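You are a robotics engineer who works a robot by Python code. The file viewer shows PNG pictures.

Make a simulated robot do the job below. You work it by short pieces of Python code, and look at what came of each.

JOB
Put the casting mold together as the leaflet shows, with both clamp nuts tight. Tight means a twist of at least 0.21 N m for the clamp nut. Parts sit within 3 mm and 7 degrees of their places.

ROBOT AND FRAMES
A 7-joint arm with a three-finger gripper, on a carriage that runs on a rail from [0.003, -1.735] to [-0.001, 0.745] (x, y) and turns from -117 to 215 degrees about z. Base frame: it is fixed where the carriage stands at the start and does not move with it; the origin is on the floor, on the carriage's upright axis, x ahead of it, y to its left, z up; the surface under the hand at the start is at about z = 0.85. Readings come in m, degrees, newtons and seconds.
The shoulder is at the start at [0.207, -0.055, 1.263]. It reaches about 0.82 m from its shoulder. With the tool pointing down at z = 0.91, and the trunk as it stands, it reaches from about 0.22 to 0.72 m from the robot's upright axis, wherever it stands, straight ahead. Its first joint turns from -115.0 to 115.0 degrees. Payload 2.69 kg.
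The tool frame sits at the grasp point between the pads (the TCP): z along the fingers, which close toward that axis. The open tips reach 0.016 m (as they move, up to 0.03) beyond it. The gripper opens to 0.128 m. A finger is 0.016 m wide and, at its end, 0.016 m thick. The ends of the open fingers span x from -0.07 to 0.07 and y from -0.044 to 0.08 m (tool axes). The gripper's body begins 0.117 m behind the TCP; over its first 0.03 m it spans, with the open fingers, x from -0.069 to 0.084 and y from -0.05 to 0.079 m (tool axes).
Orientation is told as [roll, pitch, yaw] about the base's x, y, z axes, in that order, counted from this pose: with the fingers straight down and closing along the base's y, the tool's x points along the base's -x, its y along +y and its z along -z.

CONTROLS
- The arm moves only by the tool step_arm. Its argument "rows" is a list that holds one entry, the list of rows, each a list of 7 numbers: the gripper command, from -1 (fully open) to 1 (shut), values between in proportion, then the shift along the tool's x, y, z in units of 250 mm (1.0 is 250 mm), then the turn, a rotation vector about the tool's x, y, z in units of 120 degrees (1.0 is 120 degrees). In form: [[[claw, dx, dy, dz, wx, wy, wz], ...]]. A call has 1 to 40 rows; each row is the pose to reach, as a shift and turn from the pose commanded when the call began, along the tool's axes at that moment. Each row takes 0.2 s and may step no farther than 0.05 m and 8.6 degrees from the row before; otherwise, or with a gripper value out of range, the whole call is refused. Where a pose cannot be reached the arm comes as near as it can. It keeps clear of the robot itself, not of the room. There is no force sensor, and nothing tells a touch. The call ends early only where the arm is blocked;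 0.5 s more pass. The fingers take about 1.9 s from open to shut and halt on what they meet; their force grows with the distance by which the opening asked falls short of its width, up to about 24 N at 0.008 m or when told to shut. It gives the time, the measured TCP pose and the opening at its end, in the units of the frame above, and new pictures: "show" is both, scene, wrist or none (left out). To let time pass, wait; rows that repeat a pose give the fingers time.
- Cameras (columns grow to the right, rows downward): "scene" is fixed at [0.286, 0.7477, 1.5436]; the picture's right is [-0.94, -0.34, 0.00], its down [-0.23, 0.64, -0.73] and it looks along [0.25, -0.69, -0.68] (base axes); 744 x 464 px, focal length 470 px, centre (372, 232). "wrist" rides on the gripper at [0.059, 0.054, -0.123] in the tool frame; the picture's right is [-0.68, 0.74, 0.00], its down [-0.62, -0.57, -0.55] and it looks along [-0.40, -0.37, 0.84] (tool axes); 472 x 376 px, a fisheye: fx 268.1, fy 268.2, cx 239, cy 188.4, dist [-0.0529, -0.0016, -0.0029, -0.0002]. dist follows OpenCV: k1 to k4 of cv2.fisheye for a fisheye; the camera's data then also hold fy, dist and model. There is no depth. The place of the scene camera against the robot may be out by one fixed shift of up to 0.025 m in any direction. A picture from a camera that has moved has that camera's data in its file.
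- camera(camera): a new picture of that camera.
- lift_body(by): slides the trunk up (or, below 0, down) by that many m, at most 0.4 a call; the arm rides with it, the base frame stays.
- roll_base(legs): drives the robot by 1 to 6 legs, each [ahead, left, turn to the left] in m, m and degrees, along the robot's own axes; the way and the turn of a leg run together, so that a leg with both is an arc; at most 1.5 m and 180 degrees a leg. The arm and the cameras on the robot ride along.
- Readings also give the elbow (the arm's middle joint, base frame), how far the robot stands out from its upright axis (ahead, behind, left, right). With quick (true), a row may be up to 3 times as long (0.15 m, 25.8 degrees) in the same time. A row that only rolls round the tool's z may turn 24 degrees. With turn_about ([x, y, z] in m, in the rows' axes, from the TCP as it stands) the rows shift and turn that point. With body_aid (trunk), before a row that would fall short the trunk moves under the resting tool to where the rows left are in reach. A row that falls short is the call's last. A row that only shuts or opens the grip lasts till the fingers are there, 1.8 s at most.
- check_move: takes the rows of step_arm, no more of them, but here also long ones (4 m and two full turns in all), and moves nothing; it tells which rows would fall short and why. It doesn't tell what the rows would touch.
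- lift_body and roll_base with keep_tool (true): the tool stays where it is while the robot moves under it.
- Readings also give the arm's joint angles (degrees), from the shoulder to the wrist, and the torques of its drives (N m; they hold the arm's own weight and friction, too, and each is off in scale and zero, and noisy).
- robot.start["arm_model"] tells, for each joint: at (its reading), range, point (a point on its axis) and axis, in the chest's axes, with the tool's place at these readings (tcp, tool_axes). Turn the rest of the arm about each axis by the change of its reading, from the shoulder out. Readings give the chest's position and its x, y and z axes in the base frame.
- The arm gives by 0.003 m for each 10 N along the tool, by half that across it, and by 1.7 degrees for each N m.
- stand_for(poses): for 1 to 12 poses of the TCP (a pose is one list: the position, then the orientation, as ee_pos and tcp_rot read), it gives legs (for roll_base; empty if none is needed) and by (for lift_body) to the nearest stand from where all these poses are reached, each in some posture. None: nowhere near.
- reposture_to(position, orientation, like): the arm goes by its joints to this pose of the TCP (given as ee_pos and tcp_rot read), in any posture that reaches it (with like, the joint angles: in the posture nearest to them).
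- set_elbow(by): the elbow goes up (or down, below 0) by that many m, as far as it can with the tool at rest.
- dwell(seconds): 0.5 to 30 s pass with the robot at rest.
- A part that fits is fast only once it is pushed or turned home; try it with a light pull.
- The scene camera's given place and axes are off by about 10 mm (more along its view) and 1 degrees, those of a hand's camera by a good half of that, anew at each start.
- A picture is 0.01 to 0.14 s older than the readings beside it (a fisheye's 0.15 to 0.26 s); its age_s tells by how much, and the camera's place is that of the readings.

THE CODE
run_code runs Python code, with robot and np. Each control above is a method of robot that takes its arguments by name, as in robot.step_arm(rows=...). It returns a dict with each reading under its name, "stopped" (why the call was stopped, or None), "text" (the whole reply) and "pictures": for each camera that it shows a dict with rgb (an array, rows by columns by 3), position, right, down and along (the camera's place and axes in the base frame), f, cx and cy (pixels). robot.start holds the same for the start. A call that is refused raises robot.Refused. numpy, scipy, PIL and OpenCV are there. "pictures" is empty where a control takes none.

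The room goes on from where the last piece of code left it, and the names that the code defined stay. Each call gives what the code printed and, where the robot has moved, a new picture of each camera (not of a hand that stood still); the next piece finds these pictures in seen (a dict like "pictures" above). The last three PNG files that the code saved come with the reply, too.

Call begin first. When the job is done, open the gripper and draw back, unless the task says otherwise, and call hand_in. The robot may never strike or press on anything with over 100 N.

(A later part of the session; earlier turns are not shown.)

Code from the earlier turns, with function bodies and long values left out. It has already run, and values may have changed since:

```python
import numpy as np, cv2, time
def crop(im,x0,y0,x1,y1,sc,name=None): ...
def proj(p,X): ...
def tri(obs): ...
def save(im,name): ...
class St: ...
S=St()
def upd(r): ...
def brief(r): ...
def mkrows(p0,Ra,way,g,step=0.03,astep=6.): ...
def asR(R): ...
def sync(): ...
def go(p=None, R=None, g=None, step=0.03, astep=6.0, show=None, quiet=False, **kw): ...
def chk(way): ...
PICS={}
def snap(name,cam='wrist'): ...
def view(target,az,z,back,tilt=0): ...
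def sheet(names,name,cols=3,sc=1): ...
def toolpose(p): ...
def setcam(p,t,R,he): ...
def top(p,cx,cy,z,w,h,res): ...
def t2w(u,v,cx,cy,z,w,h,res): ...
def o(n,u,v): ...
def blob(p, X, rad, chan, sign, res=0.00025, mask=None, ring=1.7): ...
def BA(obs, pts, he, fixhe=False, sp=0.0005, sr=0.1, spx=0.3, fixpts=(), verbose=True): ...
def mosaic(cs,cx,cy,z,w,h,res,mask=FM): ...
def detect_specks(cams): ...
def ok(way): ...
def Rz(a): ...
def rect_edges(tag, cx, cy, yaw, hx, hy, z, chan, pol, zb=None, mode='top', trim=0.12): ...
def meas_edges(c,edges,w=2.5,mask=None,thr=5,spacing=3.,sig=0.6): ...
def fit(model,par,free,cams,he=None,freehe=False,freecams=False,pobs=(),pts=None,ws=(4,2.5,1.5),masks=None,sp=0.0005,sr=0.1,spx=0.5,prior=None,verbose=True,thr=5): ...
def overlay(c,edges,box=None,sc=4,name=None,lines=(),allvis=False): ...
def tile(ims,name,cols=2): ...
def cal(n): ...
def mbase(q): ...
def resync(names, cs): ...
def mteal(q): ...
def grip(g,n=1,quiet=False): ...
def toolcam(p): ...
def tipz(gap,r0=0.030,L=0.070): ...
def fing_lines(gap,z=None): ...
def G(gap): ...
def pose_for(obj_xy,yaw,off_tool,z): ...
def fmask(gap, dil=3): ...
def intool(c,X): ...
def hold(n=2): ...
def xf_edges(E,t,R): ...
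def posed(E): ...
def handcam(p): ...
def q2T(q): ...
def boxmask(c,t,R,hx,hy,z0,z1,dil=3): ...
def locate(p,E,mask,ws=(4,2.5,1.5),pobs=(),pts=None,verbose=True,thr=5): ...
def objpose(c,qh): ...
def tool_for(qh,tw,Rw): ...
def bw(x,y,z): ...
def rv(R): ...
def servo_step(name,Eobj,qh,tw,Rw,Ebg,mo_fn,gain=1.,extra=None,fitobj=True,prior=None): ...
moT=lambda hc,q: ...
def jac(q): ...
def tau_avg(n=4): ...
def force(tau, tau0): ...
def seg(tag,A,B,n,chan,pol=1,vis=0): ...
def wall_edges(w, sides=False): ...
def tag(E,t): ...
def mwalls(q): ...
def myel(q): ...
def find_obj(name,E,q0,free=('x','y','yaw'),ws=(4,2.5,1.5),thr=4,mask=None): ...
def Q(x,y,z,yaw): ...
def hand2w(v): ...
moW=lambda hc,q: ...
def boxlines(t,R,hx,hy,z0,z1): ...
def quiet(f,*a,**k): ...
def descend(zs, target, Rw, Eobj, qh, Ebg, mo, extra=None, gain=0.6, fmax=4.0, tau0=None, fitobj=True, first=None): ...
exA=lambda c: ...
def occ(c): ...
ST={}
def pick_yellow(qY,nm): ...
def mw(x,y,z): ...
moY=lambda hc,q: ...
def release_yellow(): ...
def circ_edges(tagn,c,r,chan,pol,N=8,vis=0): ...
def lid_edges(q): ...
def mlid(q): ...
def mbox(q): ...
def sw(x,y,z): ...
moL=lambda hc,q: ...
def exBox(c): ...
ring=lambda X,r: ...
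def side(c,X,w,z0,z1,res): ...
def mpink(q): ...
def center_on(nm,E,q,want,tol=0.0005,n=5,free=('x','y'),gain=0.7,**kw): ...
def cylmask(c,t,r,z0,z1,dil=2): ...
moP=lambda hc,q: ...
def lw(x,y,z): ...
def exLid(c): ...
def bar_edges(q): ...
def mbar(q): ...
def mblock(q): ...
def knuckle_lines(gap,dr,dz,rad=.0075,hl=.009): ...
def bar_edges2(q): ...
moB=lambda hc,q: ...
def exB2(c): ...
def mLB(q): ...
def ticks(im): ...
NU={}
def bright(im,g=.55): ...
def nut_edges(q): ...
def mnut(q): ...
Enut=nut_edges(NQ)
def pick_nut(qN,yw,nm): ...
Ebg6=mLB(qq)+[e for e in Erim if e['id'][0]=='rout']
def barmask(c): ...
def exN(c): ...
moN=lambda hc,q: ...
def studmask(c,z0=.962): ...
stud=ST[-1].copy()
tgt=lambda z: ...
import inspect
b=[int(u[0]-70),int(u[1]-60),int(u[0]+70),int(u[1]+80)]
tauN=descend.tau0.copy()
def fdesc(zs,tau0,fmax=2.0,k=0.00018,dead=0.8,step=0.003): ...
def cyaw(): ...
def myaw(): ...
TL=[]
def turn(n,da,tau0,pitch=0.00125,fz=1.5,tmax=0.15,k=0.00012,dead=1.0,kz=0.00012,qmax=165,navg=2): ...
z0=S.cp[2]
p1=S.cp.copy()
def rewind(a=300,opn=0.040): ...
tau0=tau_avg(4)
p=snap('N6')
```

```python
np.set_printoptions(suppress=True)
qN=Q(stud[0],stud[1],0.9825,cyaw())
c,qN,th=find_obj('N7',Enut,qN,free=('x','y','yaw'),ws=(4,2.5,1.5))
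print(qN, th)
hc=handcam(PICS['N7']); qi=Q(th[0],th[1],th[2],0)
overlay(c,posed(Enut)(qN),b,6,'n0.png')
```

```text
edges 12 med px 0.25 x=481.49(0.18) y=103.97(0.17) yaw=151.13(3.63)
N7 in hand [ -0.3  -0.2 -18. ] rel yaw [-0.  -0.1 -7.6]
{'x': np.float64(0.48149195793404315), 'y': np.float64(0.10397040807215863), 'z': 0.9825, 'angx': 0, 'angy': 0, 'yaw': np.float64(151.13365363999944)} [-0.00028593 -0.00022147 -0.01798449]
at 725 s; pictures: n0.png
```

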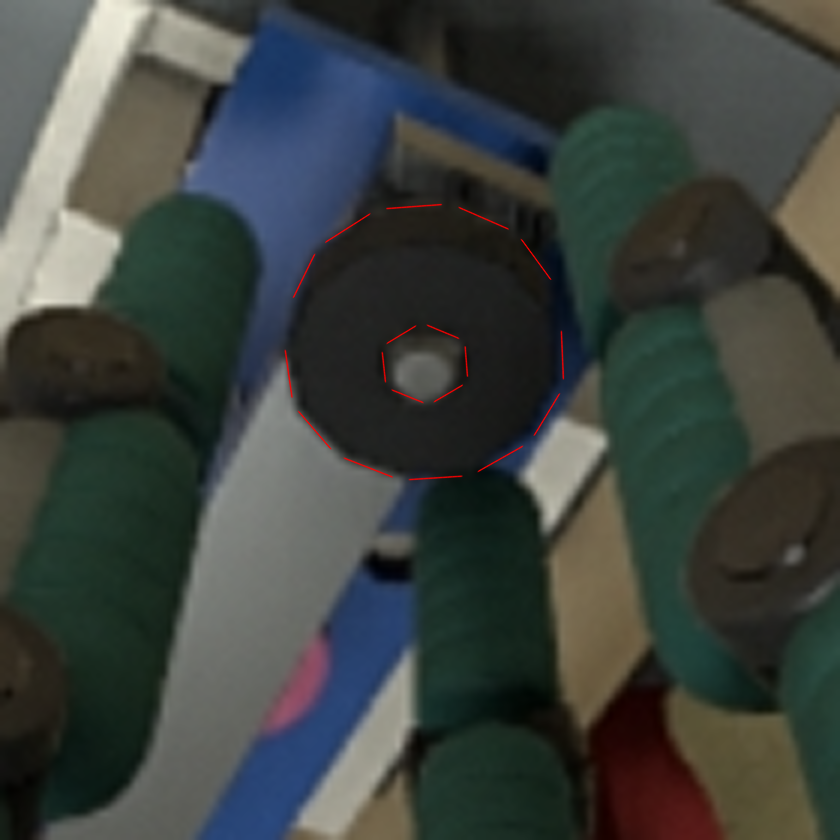

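```python
def regrip():
    for gp in (0.034,0.029,0.020): grip(G(gp),quiet=(gp>0.02))
    print('after grip F',force(tau_avg(3),tau0).round(2))
regrip()
turn(20,15,tau0,fz=1.5,tmax=0.14)
snap('N8'); crop(PICS['N8']['rgb'],*b,6,'n0.png')
```

```text
g 0.6875 gap 0.0282 p [0.4828 0.1028 1.    ] t 726.7
after grip F [ 0.45 -0.18  0.35  0.06 -0.03  0.  ]
yaw 143.8 ye -0.1 cp [ 482.5  102.7 1000.8] p [ 482.7  102.9 1000. ] F [ 0.  0. -0.] t7 -0.10 gap 0.0282 q7 -125.2 q3 31.0
yaw 128.8 ye 0.2 cp [ 482.5  102.7 1000.6] p [482.6 103.  999.9] F [-2.4 -0.6  0.6] t7 -0.12 gap 0.0282 q7 -110.6 q3 31.0
yaw 113.8 ye -0.3 cp [ 482.2  102.6 1000.4] p [482.5 103.1 999.9] F [-2.5 -0.5  0.2] t7 -0.06 gap 0.0282 q7 -95.2 q3 30.8
yaw 98.8 ye -0.2 cp [ 481.9  102.6 1000.2] p [482.4 103.2 999.8] F [-0.3  0.1  3.1] t7 -0.12 gap 0.0282 q7 -80.2 q3 30.6
yaw 83.8 ye -0.1 cp [ 481.9  102.6 1000.4] p [482.3 103.3 999.8] F [0.3 0.3 1. ] t7 -0.14 gap 0.0282 q7 -65.1 q3 30.4
yaw 68.8 ye 0.0 cp [ 481.9  102.6 1000.2] p [482.3 103.4 999.7] F [-0.1 -0.   0.7] t7 -0.10 gap 0.0282 q7 -50.7 q3 30.2
yaw 53.8 ye -0.2 cp [ 481.9  102.6 1000.1] p [482.3 103.6 999.6] F [0.2 0.4 0.5] t7 -0.14 gap 0.0282 q7 -35.4 q3 30.0
yaw 38.8 ye -0.2 cp [481.9 102.6 999.9] p [482.6 104.4 999.2] F [2.2 0.3 3.2] t7 -0.11 gap 0.0282 q7 -20.2 q3 29.8
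yaw 23.8 ye 0.1 cp [ 482.1  102.6 1000.1] p [482.8 104.6 999.1] F [0.1 0.6 1.2] t7 -0.10 gap 0.0282 q7 -5.7 q3 29.7
yaw 8.8 ye 0.0 cp [ 482.1  102.6 1000. ] p [482.8 104.6 999. ] F [-0.1  0.3  0.7] t7 -0.08 gap 0.0282 q7 9.8 q3 30.6
yaw -6.2 ye 0.0 cp [482.1 102.6 999.9] p [482.9 104.8 999. ] F [ 0.4 -0.1  1.3] t7 -0.10 gap 0.0282 q7 24.9 q3 30.4
yaw -21.2 ye -0.2 cp [482.1 102.6 999.8] p [483.1 104.8 998.9] F [1.1 3.  1.2] t7 -0.10 gap 0.0282 q7 39.8 q3 30.2
yaw -36.2 ye 0.0 cp [482.3 103.  999.7] p [481.7 104.6 999.1] F [0.3 0.1 1.7] t7 -0.07 gap 0.0282 q7 54.6 q3 30.1
yaw -51.2 ye 0.1 cp [482.3 103.  999.7] p [481.9 104.5 999. ] F [ 0.3 -0.2  1.2] t7 -0.12 gap 0.0282 q7 69.5 q3 29.9
yaw -66.2 ye -0.1 cp [482.3 103.  999.6] p [482.  104.4 999. ] F [2.3 1.  1. ] t7 -0.10 gap 0.0282 q7 84.5 q3 29.6
yaw -81.2 ye -0.3 cp [482.5 103.1 999.5] p [482.2 104.3 998.9] F [ 0.4 -0.3  1.2] t7 -0.17 gap 0.0282 q7 99.3 q3 29.5
yaw -96.2 ye 0.0 cp [482.5 103.1 999.4] p [482.2 104.2 998.9] F [ 0.  -0.   1.8] t7 -0.15 gap 0.0282 q7 114.2 q3 29.2
yaw -111.2 ye -0.1 cp [482.5 103.1 999.4] p [ 483.1  104.2 1000.3] F [-0.  -0.4  1.4] t7 -0.15 gap 0.0282 q7 128.8 q3 29.0
yaw -126.2 ye 0.2 cp [482.5 103.1 999.3] p [ 483.2  104.  1000.3] F [ 1.1 -2.6  2. ] t7 -0.16 gap 0.0282 q7 143.1 q3 28.7
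yaw -141.2 ye 0.2 cp [482.7 102.7 999.3] p [ 483.1  103.8 1000.2] F [2.2 0.7 2.4] t7 -0.09 gap 0.0282 q7 157.9 q3 28.3
at 755 s; pictures: scene, wrist, n0.png
```

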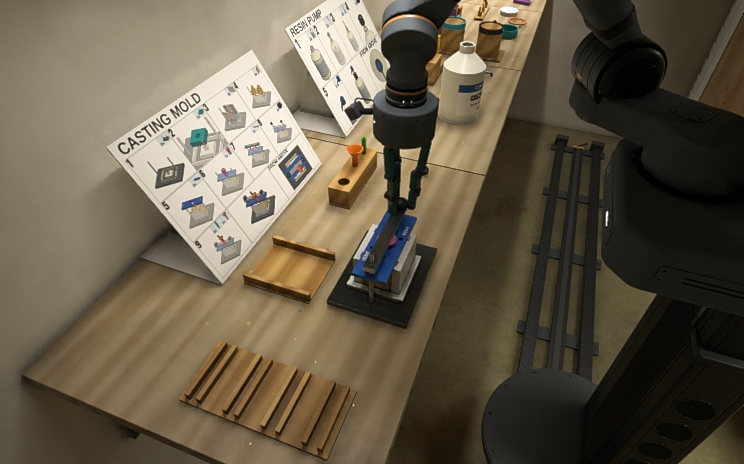

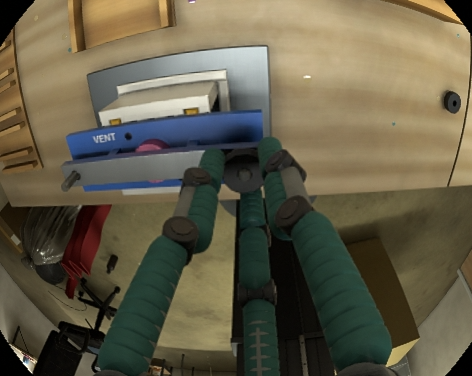

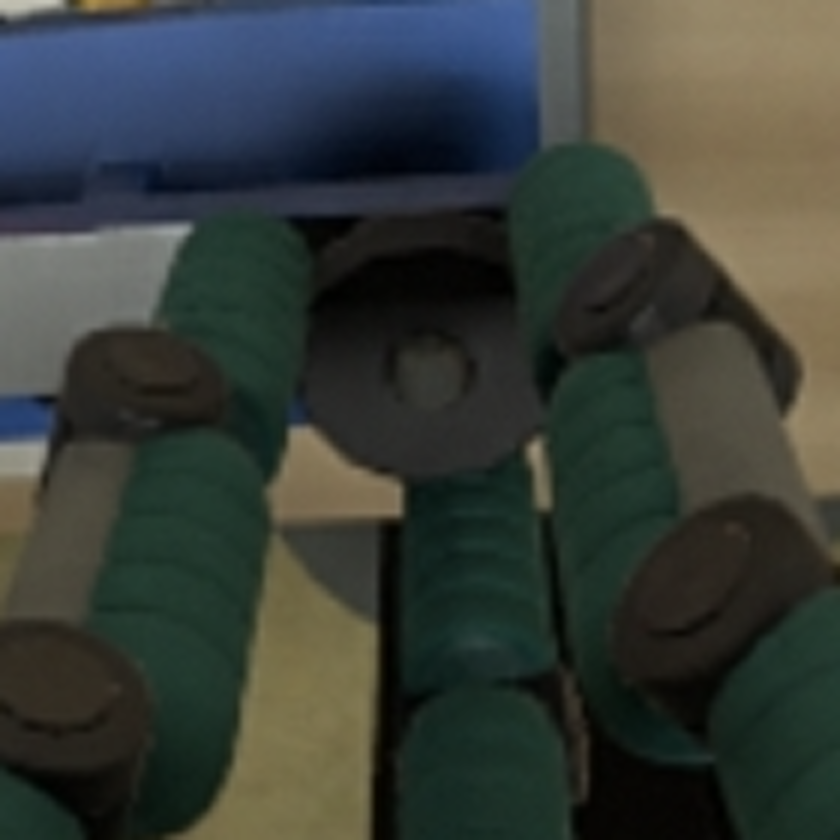

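```python
def turn(n,da,tau0,pitch=0.00125,fz=1.0,tmax=0.15,k=0.00008,dead=1.2,kz=0.00008,qmax=165,navg=2,pr=4):
    F=force(tau_avg(1),tau0); res=None; t7=[]
    for i in range(n):
        if S.q[6]+da>qmax: res='lim'; break
        p1=S.cp.copy(); f=F[:2]
        if np.linalg.norm(f)>dead: p1[:2]+=np.clip(f*k,-.0004,.0004)
        p1[2]+=-pitch*da/360+np.clip((F[2]-fz)*kz,-.0003,.0004)
        r=go(p1,Rz(-da)@S.cR,astep=8,quiet=True); tau=tau_avg(navg); F=force(tau,tau0)
        if abs(tau[6]-tau0[6])>tmax*.7: tau=(tau+2*tau_avg(4))/3
        ye=(myaw()-cyaw()+180)%360-180; t7.append(tau[6]-tau0[6])
        TL.append((cyaw(),S.cp.copy(),S.p.copy(),tau,S.q.copy(),F))
        if r['stopped'] or abs(F[2])>8 or np.hypot(F[0],F[1])>7: res='force'
        if abs(tau[6]-tau0[6])>tmax: res='torque'
        if i%pr==pr-1 or res or i==n-1: print('yaw %.1f'%cyaw(),'ye %.1f'%ye,'cp',(S.cp*1e3).round(1),'F',F[:3].round(1),'dt7',np.round(t7,2),'gap',S.gap,'q7',S.q[6]); t7=[]
        if res: break
    print(res); return res
def stroke(a=300,da=7.5,tmax=0.12):
    global tau0
    p1=S.cp.copy(); p1[2]+=0.0002; go(p1,quiet=True)
    rewind(a); tau0=tau_avg(5); print('tau0',tau0.round(2))
    regrip()
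    return turn(int(a/da),da,tau0,tmax=tmax)
res=stroke()
snap('N9'); crop(PICS['N9']['rgb'],*b,6,'n0.png')
```

```text
g 0.375 gap 0.0391 p [0.4823 0.1026 0.9993] t 756.8
free end [ -0.01  -0.94 -11.77  -4.14   0.07   0.01  -0.12]
t766.7 p [0.483, 0.1043, 0.9989] rot [-0.1, 0.0, 158.7] gap 0.0391 err [ 0.3  1.6 -0.6] [ 0.1 -0.  -0.1] q [39.0, -68.2, 30.9, 112.6, -11.0, 42.4, -140.7]
tau0 [  0.07  -1.01 -12.46  -4.47   0.07   0.02  -0.12]
g 0.6875 gap 0.0284 p [0.4824 0.1028 0.9997] t 770.6
after grip F [-1.42 -0.93 -0.18  0.04  0.01  0.05]
yaw 128.8 ye 0.1 cp [482.3 102.8 999.1] F [-1.4  2.2  0. ] dt7 [0.04 0.05 0.01 0.01] gap 0.0284 q7 -110.8
yaw 98.8 ye 0.0 cp [482.  103.1 998.7] F [ 0.1 -0.   0.8] dt7 [ 0.01  0.04 -0.05  0.  ] gap 0.0284 q7 -80.7
yaw 68.8 ye 0.1 cp [482.  103.1 998.4] F [0.  0.2 1.6] dt7 [ 0.03 -0.02 -0.01  0.06] gap 0.0284 q7 -50.8
yaw 38.8 ye 0.0 cp [482.2 103.2 998.5] F [ 0.2 -0.2  0.8] dt7 [ 0.06  0.03 -0.02 -0.04] gap 0.0284 q7 -21.1
yaw 8.8 ye -0.2 cp [482.2 103.2 998.4] F [ 0.2 -0.6  1.2] dt7 [ 0.08  0.07  0.05 -0.  ] gap 0.0284 q7 8.9
yaw -21.2 ye 0.0 cp [482.3 103.  998.3] F [2.4 0.5 1.8] dt7 [-0.04 -0.01 -0.02  0.02] gap 0.0284 q7 38.5
yaw -51.2 ye -0.1 cp [483.2 102.9 998.6] F [ 0.9 -0.1  3.5] dt7 [ 0.03 -0.03  0.    0.06] gap 0.0284 q7 68.8
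yaw -81.2 ye -0.2 cp [483.2 102.9 998.8] F [-0.3 -0.1  2.4] dt7 [ 0.08  0.05 -0.01  0.01] gap 0.0284 q7 98.7
yaw -111.2 ye 0.2 cp [482.8 102.7 999. ] F [-0.8 -0.7  1.2] dt7 [ 0.01  0.03  0.03 -0.  ] gap 0.0284 q7 128.1
yaw -141.2 ye 0.1 cp [482.6 102.6 998.3] F [-0.7 -0.  -0.8] dt7 [-0.02  0.   -0.   -0.01] gap 0.0284 q7 158.3
None
at 820 s; pictures: scene, wrist, n0.png
```

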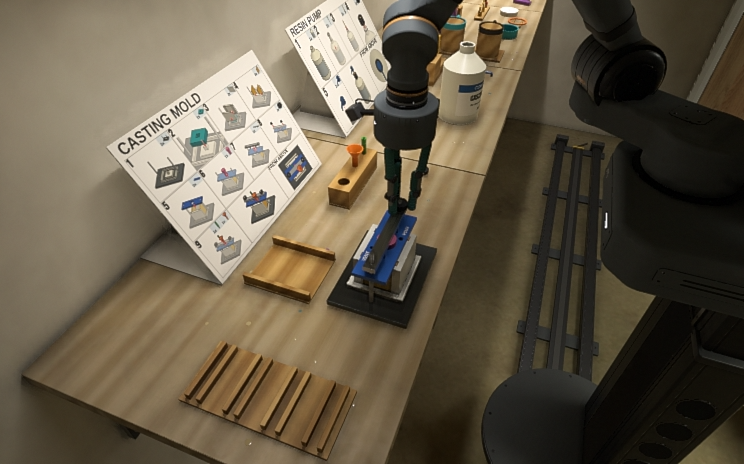

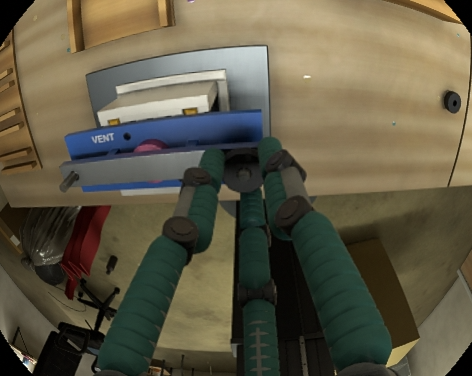

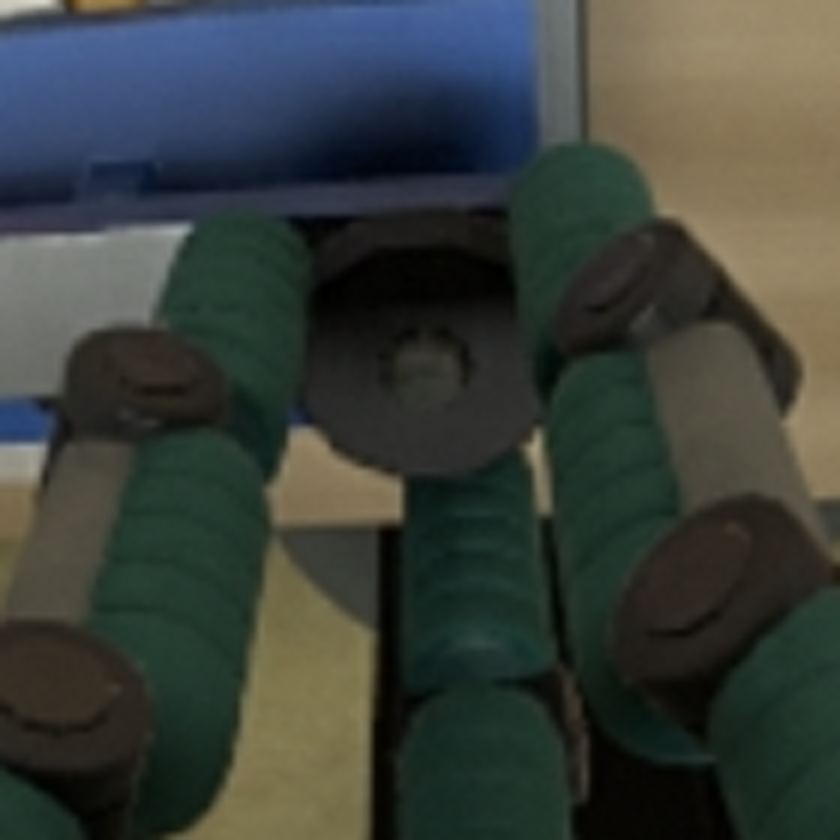

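```python
res=stroke()
snap('N10'); crop(PICS['N10']['rgb'],*b,6,'n0.png')
```

```text
g 0.375 gap 0.0402 p [0.4831 0.1043 0.9967] t 822.7
free end [  0.    -0.86 -11.91  -4.25   0.06  -0.02  -0.1 ]
t832.6 p [0.4815, 0.1017, 0.9983] rot [0.0, 0.1, 159.0] gap 0.0402 err [-1.1 -0.9 -0.2] [-0.  -0.1  0.2] q [39.0, -68.3, 31.1, 113.1, -11.0, 41.4, -140.3]
tau0 [ -0.1   -0.92 -12.35  -4.45   0.06   0.01  -0.09]
g 0.6875 gap 0.0287 p [0.4823 0.1032 0.9971] t 836.8
after grip F [-0.64  2.92  0.53 -0.05  0.12  0.02]
yaw 128.8 ye 0.0 cp [482.4 103.3 998.1] F [ 0.2  0.6 -0.2] dt7 [-0.04  0.02 -0.08 -0.06] gap 0.0287 q7 -110.1
yaw 98.8 ye 0.0 cp [482.4 103.5 997.6] F [0.3 0.3 0.2] dt7 [ 0.02 -0.01 -0.02  0.04] gap 0.0287 q7 -80.2
yaw 68.8 ye -0.1 cp [482.5 103.3 997.3] F [ 1.3 -2.5  0.8] dt7 [ 0.04 -0.02 -0.06  0.02] gap 0.0287 q7 -50.5
yaw 38.8 ye 0.0 cp [482.6 103.1 997.1] F [ 1.  -2.7  0.3] dt7 [-0.03 -0.   -0.04  0.  ] gap 0.0287 q7 -20.9
yaw 8.8 ye 0.1 cp [482.7 102.9 997.2] F [ 0.9 -2.5  0.7] dt7 [ 0.01 -0.05 -0.03 -0.05] gap 0.0287 q7 8.9
yaw -21.2 ye 0.0 cp [482.8 102.7 997.1] F [-0.5 -0.1  0.7] dt7 [-0.01 -0.01 -0.01 -0.04] gap 0.0287 q7 38.7
yaw -51.2 ye -0.1 cp [482.8 102.7 997.4] F [0.2 0.3 1.2] dt7 [-0.   -0.05  0.02 -0.05] gap 0.0287 q7 69.1
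yaw -81.2 ye 0.0 cp [482.8 102.7 997.3] F [-0.3 -0.2  1.6] dt7 [-0.01 -0.01  0.02 -0.03] gap 0.0287 q7 99.0
yaw -111.2 ye 0.0 cp [482.7 102.9 997.3] F [-0.   0.5  0.4] dt7 [-0.01 -0.06  0.   -0.03] gap 0.0287 q7 129.0
yaw -141.2 ye -0.1 cp [482.5 103.  997.3] F [-1.3  0.3 -7.5] dt7 [-0.01 -0.   -0.05  0.  ] gap 0.0287 q7 159.5
None
at 885 s; pictures: scene, wrist, n0.png
```

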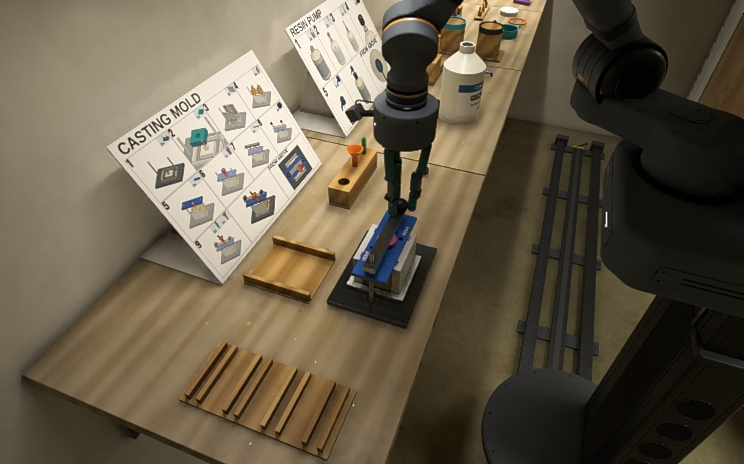

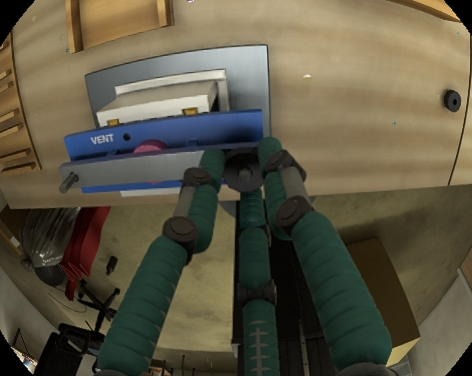

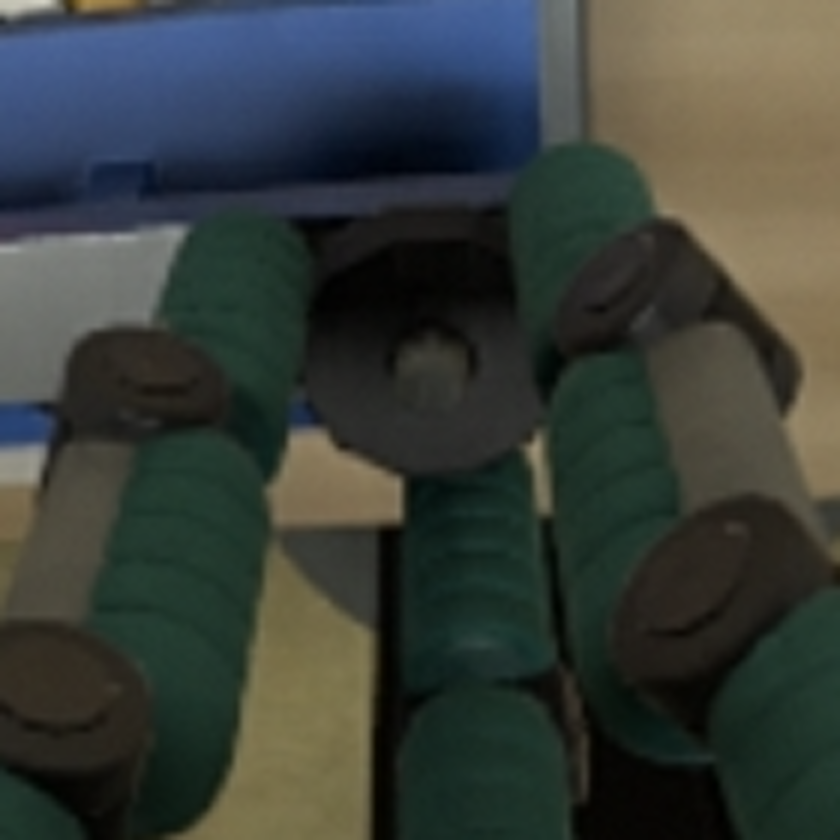

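```python
for t in TL[-6:]: print(round(t[0],1),(t[1]*1e3).round(1),(t[2]*1e3).round(1),t[3].round(2),t[4],t[5][:3].round(1))
print(S.r['text'])
print(force(tau_avg(4),tau0).round(2))
```

```text
-103.7 [482.8 102.7 997.3] [482.2 103.9 997.5] [  0.99  -0.03 -11.72  -4.19  -0.34  -0.03  -0.09] [ 31.7 -59.2  28.5 118.2  -9.9  38.5 121.3] [-1.1  2.4  1.5]
-111.2 [482.7 102.9 997.3] [482.1 104.  997.5] [  0.    -0.94 -11.8   -4.32  -0.09   0.14  -0.12] [ 31.1 -58.7  28.4 118.5 -10.1  38.3 129. ] [-0.   0.5  0.4]
-118.7 [482.7 102.9 997.3] [482.1 104.1 997.4] [  1.03   0.02 -11.74  -4.44  -0.32  -0.06  -0.1 ] [ 30.7 -58.1  28.2 118.8 -10.   38.2 136.4] [-1.5  2.3  1.1]
-126.2 [482.5 103.  997.3] [482.1 104.2 997.4] [  0.14  -0.79 -11.68  -4.25  -0.14  -0.05  -0.1 ] [ 30.1 -57.5  28.1 119.1 -10.1  38.  143.8] [-0.6  0.7  1.9]
-133.7 [482.5 103.  997.3] [482.1 104.3 997.4] [ -0.08  -0.6  -11.84  -4.18  -0.01   0.04  -0.14] [ 32.6 -60.6  29.  117.4 -10.4  39.  151.8] [-0.1  0.4  1.3]
-141.2 [482.5 103.  997.3] [482.2 102.5 997.1] [  0.03  -0.57 -15.03  -6.08  -0.11  -0.26  -0.09] [ 32.1 -60.   28.8 117.7 -10.4  38.9 159.5] [-1.3  0.3 -7.5]
t: 885.4
ee_pos: [0.4822, 0.1025, 0.9971]
tcp_rot: [0.2, -0.1, -141.3]
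finger_gap: 0.0287
joint angles: [32.1, -60.0, 28.8, 117.7, -10.4, 38.9, 159.5]
joint torques: [-0.07, -0.37, -14.72, -6.41, -0.11, -0.18, -0.11]
elbow: [0.341, 0.0304, 1.4523]
joints allow a turn about the tool's z of: [10.0, -330.0]
trunk travel left (down, up): [-0.834, 0.156]
robot x, y, heading: [0.0011, 0.0334, -0.1]
stands out: [0.588, 0.218, 0.919, 1.981]
chest position: [-0.0007, 0.035, 1.2166]
chest axes: [[1.0, -0.0016, -0.0005], [0.0016, 1.0, -0.0001], [0.0005, 0.0001, 1.0]]
[-1.95 -0.34 -7.35 -0.08 -0.06 -0.05]
at 887 s; pictures: scene, wrist
```

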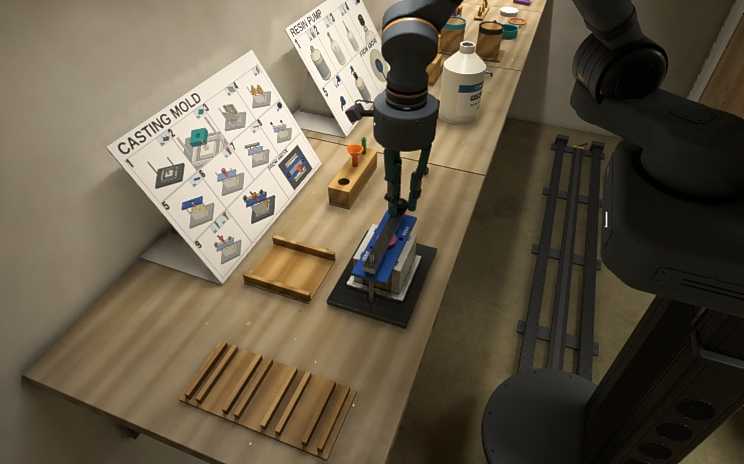

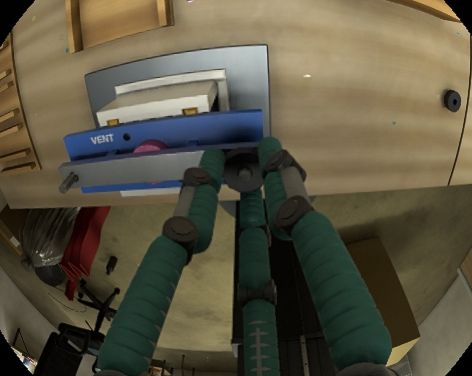

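```python
for i in range(4):
    F=force(tau_avg(2),tau0); print((S.cp*1e3).round(1),(S.p*1e3).round(1),F[:3].round(1),S.r['chest position'])
    if F[2]>-1: break
    p1=S.cp.copy(); p1[2]+=max(F[2]*0.00015,-0.0008); go(p1,quiet=True)
def plate_check(nm):
    p=snap(nm); c=cal(nm); m=fmask(S.gap)|studmask(c)|exN(c)
    c2=locate(p,Ebg6,m); print('tool by picture',(c2['T']*1e3).round(1),'yaw diff',rv(c2['TR']@S.R.T).round(2)); return c2
c2=plate_check('N11')
overlay(c2,Ebg6,[50,30,300,220],4,'n0.png')
```

```text
[482.5 103.  997.3] [482.2 102.5 997.1] [-2.3 -0.2 -7.6] [-0.0007, 0.035, 1.2167]
[482.5 103.  996.5] [482.2 102.5 997.1] [-1.5 -0.1 -5.7] [-0.0009, 0.0349, 1.2167]
[482.5 103.  995.7] [482.2 102.5 997. ] [-0.9 -0.8  3.2] [-0.0014, 0.0349, 1.2168]
edges 81 med px 0.26 
pose rms [0.45 0.83 0.35 0.14 0.11 0.02]
tool by picture [482.3 104.  996.2] yaw diff [-0.21  0.14 -0.02]
at 890 s; pictures: scene, wrist, n0.png
```

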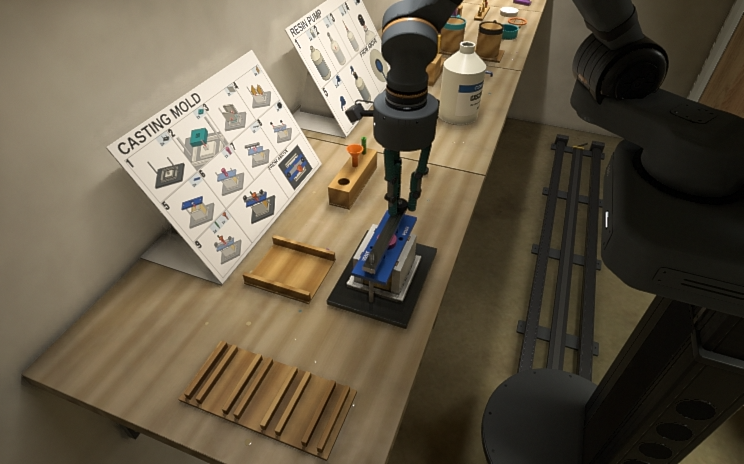

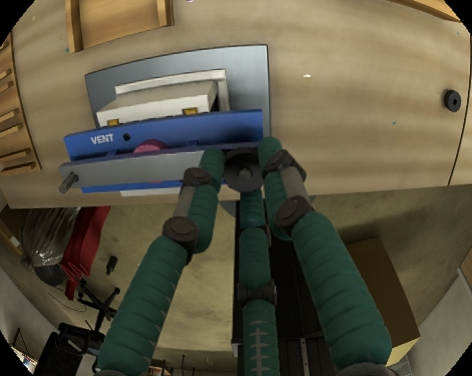

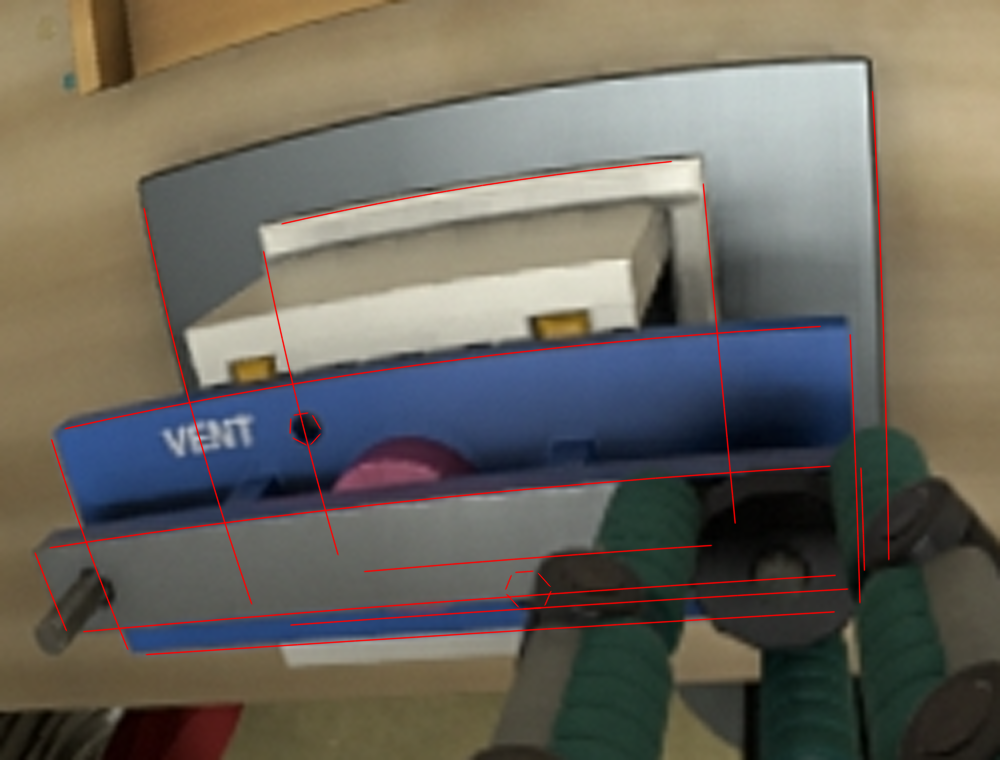

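```python
p1=S.cp.copy(); p1[2]+=0.0003; go(p1,quiet=True)
grip(G(0.032),quiet=True); grip(G(0.046))
NUT1=dict(cp=S.cp.copy(),yaw=cyaw())
p1=S.cp.copy(); p1[2]=1.06; go(p1,step=0.01)
for i in range(2): go(None,Rz(70)@S.cR,astep=8,quiet=True)
print(cyaw(),NU)
go([NU['n1'][0],NU['n1'][1],1.06],step=0.03)
go([NU['n1'][0],NU['n1'][1],0.95],step=0.02); hold(3)
qN=Q(NU['n1'][0],NU['n1'][1],0.865,0)
snap('M0'); c=cal('M0'); overlay(c,posed(Enut)(qN),None,8,'n0.png')
```

```text
g 0.28125 gap 0.0464 p [0.482  0.1024 0.997 ] t 892.6
t894.4 p [0.4823, 0.1034, 1.058] rot [0.3, 0.3, -141.4] gap 0.0464 err [-0.2  0.4 -2. ] [-0.  -0.4 -0.2] q [30.1, -57.6, 19.4, 114.8, -14.3, 53.0, 154.9]
-1.2000000000028979 {'n1': {'x': np.float64(0.5133172888391854), 'y': np.float64(-0.1750677588757163), 'z': np.float64(0.8661125465355669), 'r': np.float64(0.013911616516196428)}, 'n2': {'x': np.float64(0.4393629443412008), 'y': np.float64(-0.07942939619319034), 'z': np.float64(0.8678519076836763), 'r': np.float64(0.013562641340893834)}}
Traceback (most recent call last):
  File "code97", line 7, in <module>
    go([NU['n1'][0],NU['n1'][1],1.06],step=0.03)
        ~~~~~~~~^^^
KeyError: 0
at 899 s; pictures: scene, wrist
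```

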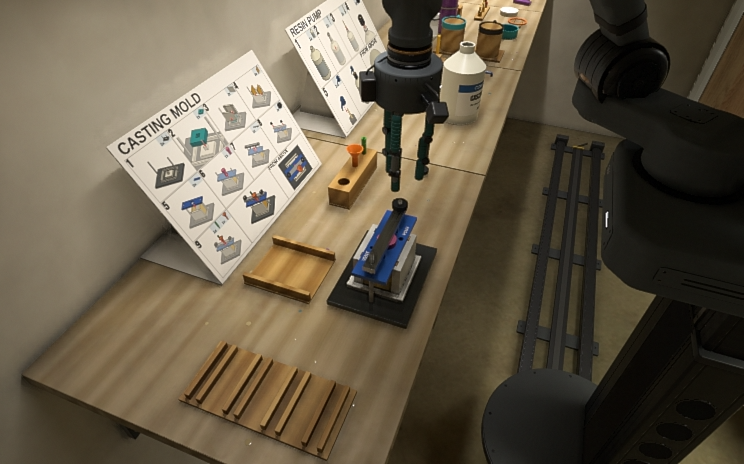

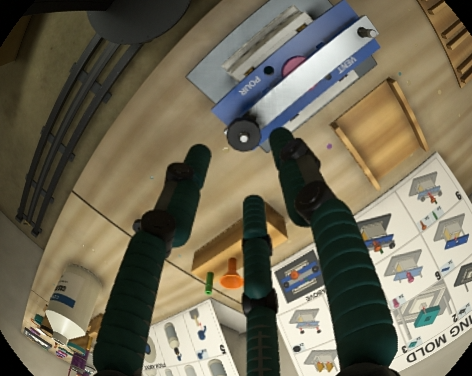

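```python
n1=NU['n1']
go([n1['x'],n1['y'],1.06],step=0.03)
go([n1['x'],n1['y'],0.95],step=0.02); hold(3)
qN=Q(n1['x'],n1['y'],0.865,0)
snap('M0'); c=cal('M0'); u=proj(c,np.array([[n1['x'],n1['y'],.865]]))[0].astype(int)
tile([overlay(c,posed(Enut)(qN),[u[0]-30,u[1]-30,u[0]+30,u[1]+30],8),crop(c['rgb'],u[0]-30,u[1]-30,u[0]+30,u[1]+30,8)],'n0.png')
```

```text
t901.3 p [0.513, -0.1735, 1.0599] rot [0.1, -0.1, -1.2] gap 0.0464 err [-0.3  1.6 -0.1] [ 0.1 -0.1  0. ] q [55.1, -42.6, 27.9, 99.6, -16.5, 61.3, -27.9]
t903.0 p [0.5129, -0.1745, 0.9504] rot [0.0, -0.1, -1.3] gap 0.0464 err [-0.4  0.6  0.4] [-0.  -0.1 -0.1] q [59.7, -48.7, 43.2, 102.8, -10.3, 39.3, -19.8]
at 904 s; pictures: scene, wrist, n0.png
```

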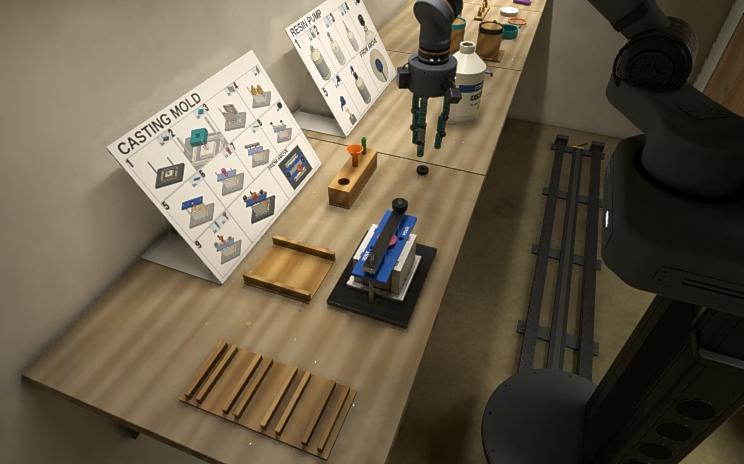

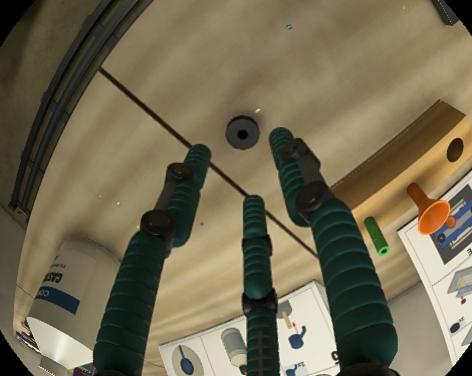

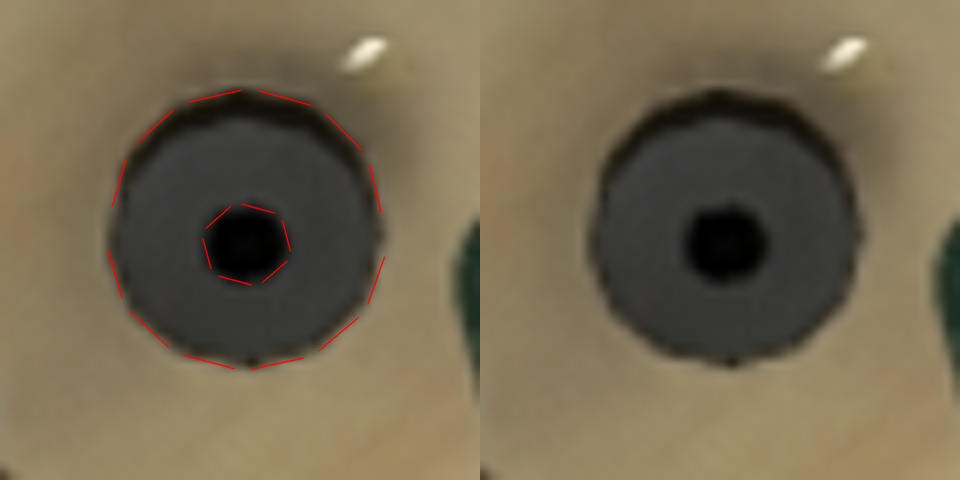

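```python
def pick_nut(qN,yw,nm):
    grip(G(0.046))
    go([qN['x'],qN['y'],0.92],yw,step=0.02); hold(3)
    c,qN,th=find_obj(nm+'a',Enut,qN,free=('x','y','yaw'),ws=(5,2.5,1.5))
    assert np.abs(th[:2]).max()<0.004
    p1=S.cp+hand2w(th*[.6,.6,0]); p1[2]=0.8831; go(p1,step=0.008); hold()
    c,qN,th=center_on(nm+'b',Enut,qN,np.zeros(3),tol=0.0007,n=3,free=('x','y','yaw'))
    tau0=tau_avg(2)
    for gp in (0.038,0.033,0.029,0.020): grip(G(gp))
    print(force(tau_avg(2),tau0).round(2))
    p1=S.cp.copy(); p1[2]=0.92; go(p1,step=0.008); hold()
    p=snap(nm+'c'); hc=handcam(p)
    return Q(0,0,th[2],0),hc
qh,hc=pick_nut(qN,-1.2,'M1'); print(qh)
tile([overlay(hc,posed(Enut)(qh),[215,140,275,200],8),crop(hc['rgb'],215,140,275,200,8),crop(PICS['N0']['rgb'],215,140,275,200,8)],'n0.png',3)
```

```text
g 0.28125 gap 0.0464 p [ 0.5129 -0.1742  0.9505] t 903.9
t904.8 p [0.5138, -0.1734, 0.9209] rot [-0.1, -0.2, -1.2] gap 0.0464 err [0.5 1.7 0.9] [-0.1 -0.2 -0. ] q [59.8, -48.9, 47.7, 102.9, -8.8, 33.9, -18.3]
edges 28 med px 0.07 x=513.29(0.11) y=-175.49(0.11) yaw=4.83(3.48)
M1a in hand [ -0.2  -2.1 -55.6] rel yaw [0.1 0.2 6.1]
t906.9 p [0.513, -0.1753, 0.8832] rot [-0.1, -0.2, -1.2] gap 0.0464 err [-0.2  1.1  0.1] [-0.1 -0.2 -0. ] q [59.8, -48.5, 53.8, 101.6, -7.3, 28.3, -17.2]
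edges 25 med px 0.14 x=513.69(0.10) y=-174.90(0.11) yaw=3.92(3.19)
M1b in hand [  0.2   0.2 -18. ] rel yaw [0.1 0.2 5.1]
g 0.40625 gap 0.0385 p [ 0.5128 -0.1752  0.8834] t 908.5
g 0.484375 gap 0.0335 p [ 0.5128 -0.1752  0.8834] t 909.1
g 0.546875 gap 0.0293 p [ 0.5129 -0.1752  0.8834] t 909.7
g 0.6875 gap 0.0284 p [ 0.5128 -0.1753  0.8834] t 910.5
[ 0.06 -0.1   0.23  0.06  0.01  0.03]
t912.6 p [0.5115, -0.1762, 0.9186] rot [-0.1, -0.2, -1.2] gap 0.0284 err [-1.7  0.2 -1.4] [-0.1 -0.2 -0. ] q [59.5, -48.1, 47.7, 103.3, -8.7, 33.5, -18.8]
{'x': 0, 'y': 0, 'z': np.float64(-0.018004128800678726), 'angx': 0, 'angy': 0, 'yaw': 0}
at 913 s; pictures: scene, wrist, n0.png
```

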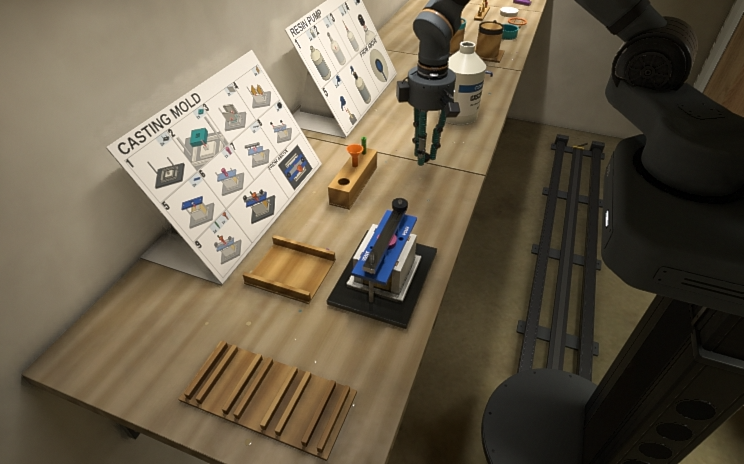

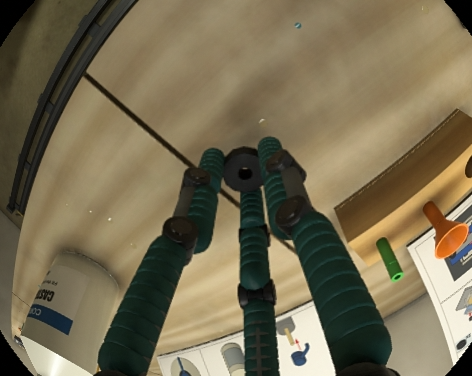

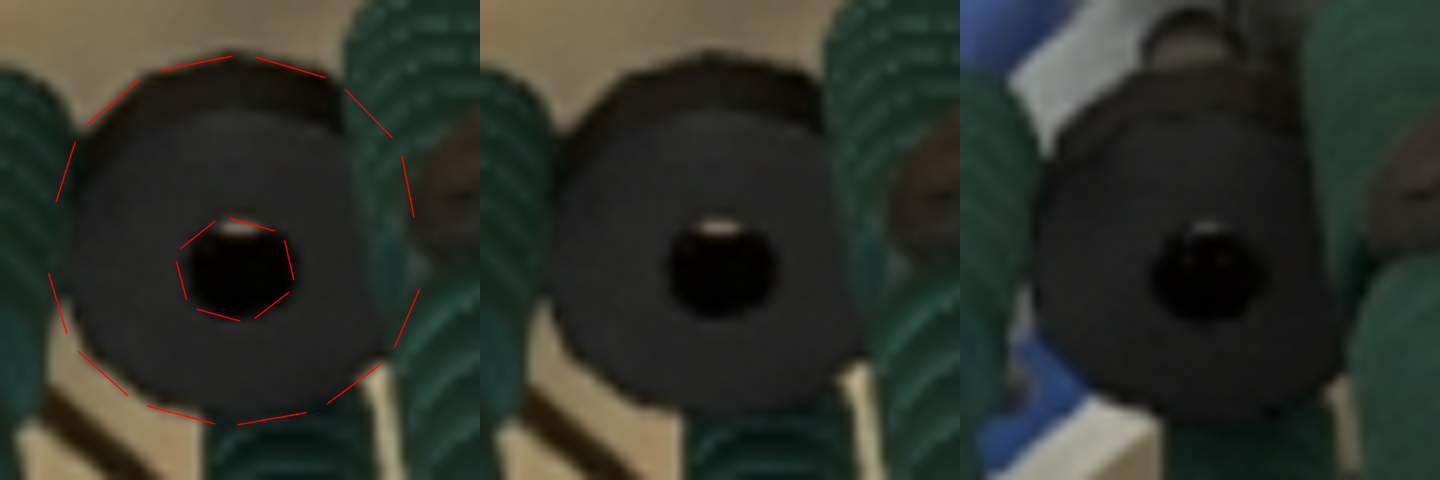

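```python
stud=ST[1].copy()
p1=S.cp.copy(); p1[2]=1.07; go(p1,step=0.02)
go([stud[0],stud[1],1.07],step=0.03)
for i in range(2): go(None,Rz(90)@S.cR,astep=8,quiet=(i==0))
go([stud[0],stud[1],1.04],step=0.01); hold(2)
print(cyaw(),S.r['chest position'])
```

```text
t915.2 p [0.5122, -0.1757, 1.0696] rot [-0.1, -0.2, -1.2] gap 0.0284 err [-1.   0.7 -0.4] [-0.1 -0.2 -0. ] q [55.2, -42.6, 27.2, 98.8, -17.1, 63.1, -28.5]
t918.7 p [0.4826, 0.247, 1.0677] rot [0.1, -0.1, -1.4] gap 0.0284 err [ 0.3 -0.2 -2.3] [ 0.1 -0.1 -0.2] q [17.5, -61.1, 27.9, 97.6, -17.3, 63.7, 27.5]
t924.2 p [0.4816, 0.2467, 1.0696] rot [-0.2, 0.0, 178.7] gap 0.0284 err [-0.7 -0.5 -0.4] [ 0.2 -0.  -0.1] q [19.8, -63.8, 28.7, 95.8, -17.5, 64.8, -152.4]
t925.3 p [0.4834, 0.248, 1.0387] rot [-0.2, 0.0, 178.7] gap 0.0284 err [ 1.1  0.8 -1.3] [ 0.2 -0.  -0.1] q [20.9, -65.1, 32.2, 97.8, -15.5, 58.2, -150.2]
178.80000000000024 [-0.0003, 0.0355, 1.2179]
at 926 s; pictures: scene, wrist
```

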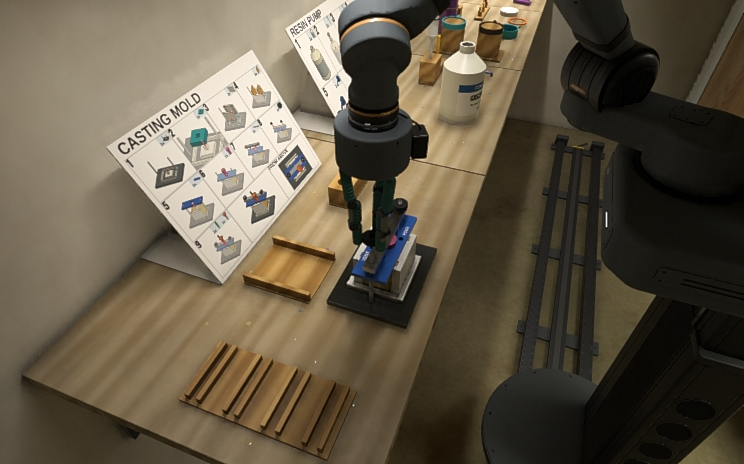

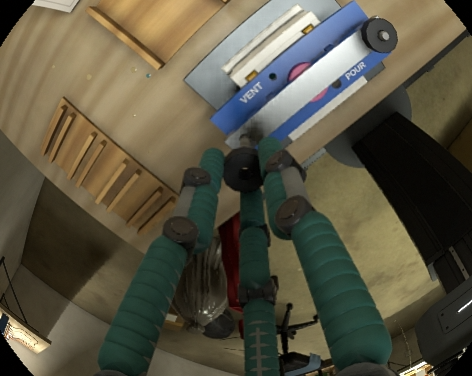

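```python
exN0=exN
exN=lambda c: exN0(c)|cylmask(c,np.array([ST[-1][0],ST[-1][1],0.]),.0165,.962,.985)
Rw=Rz(178.8)
out=descend([1.016,1.011,1.007,1.004,1.002],tgt,Rw,Enut,qh,Ebg6,moN,extra=exN,gain=0.6,fmax=2.2,fitobj=False)
c=out[0]; tile([crop(c['rgb'],*b,5),overlay(c,Ebg6,[190,0,420,170],4)],'n0.png')
```

```text
z1.0160 err [ 0.6  0.7 -0.9] rot [ 0.1 -0.3 -0.1] F [0. 0. 0.] lag 0.4 inhand [0.0, 0.0, np.float64(-18.0)] 0
z1.0110 err [-0.6  0.3 -1.8] rot [ 0.1 -0.3 -0. ] F [ 0.1  0.2 -0.2] lag -1.4 inhand [0.0, 0.0, np.float64(-18.0)] 0
z1.0070 err [-0.5  0.3 -1.4] rot [ 0.1 -0.3 -0.1] F [ 0.   0.3 -0.3] lag -0.3 inhand [0.0, 0.0, np.float64(-18.0)] 0
z1.0040 err [ 0.8  0.1 -0.8] rot [ 0.1 -0.1 -0.1] F [0.1 0.2 0.3] lag 0.3 inhand [0.0, 0.0, np.float64(-18.0)] 0
z1.0020 err [ 0.1 -0.1 -1.5] rot [ 0.1 -0.2 -0. ] F [ 0.4  0.6 -0.1] lag -1.3 inhand [0.0, 0.0, np.float64(-18.0)] 0
at 932 s; pictures: scene, wrist, n0.png
```

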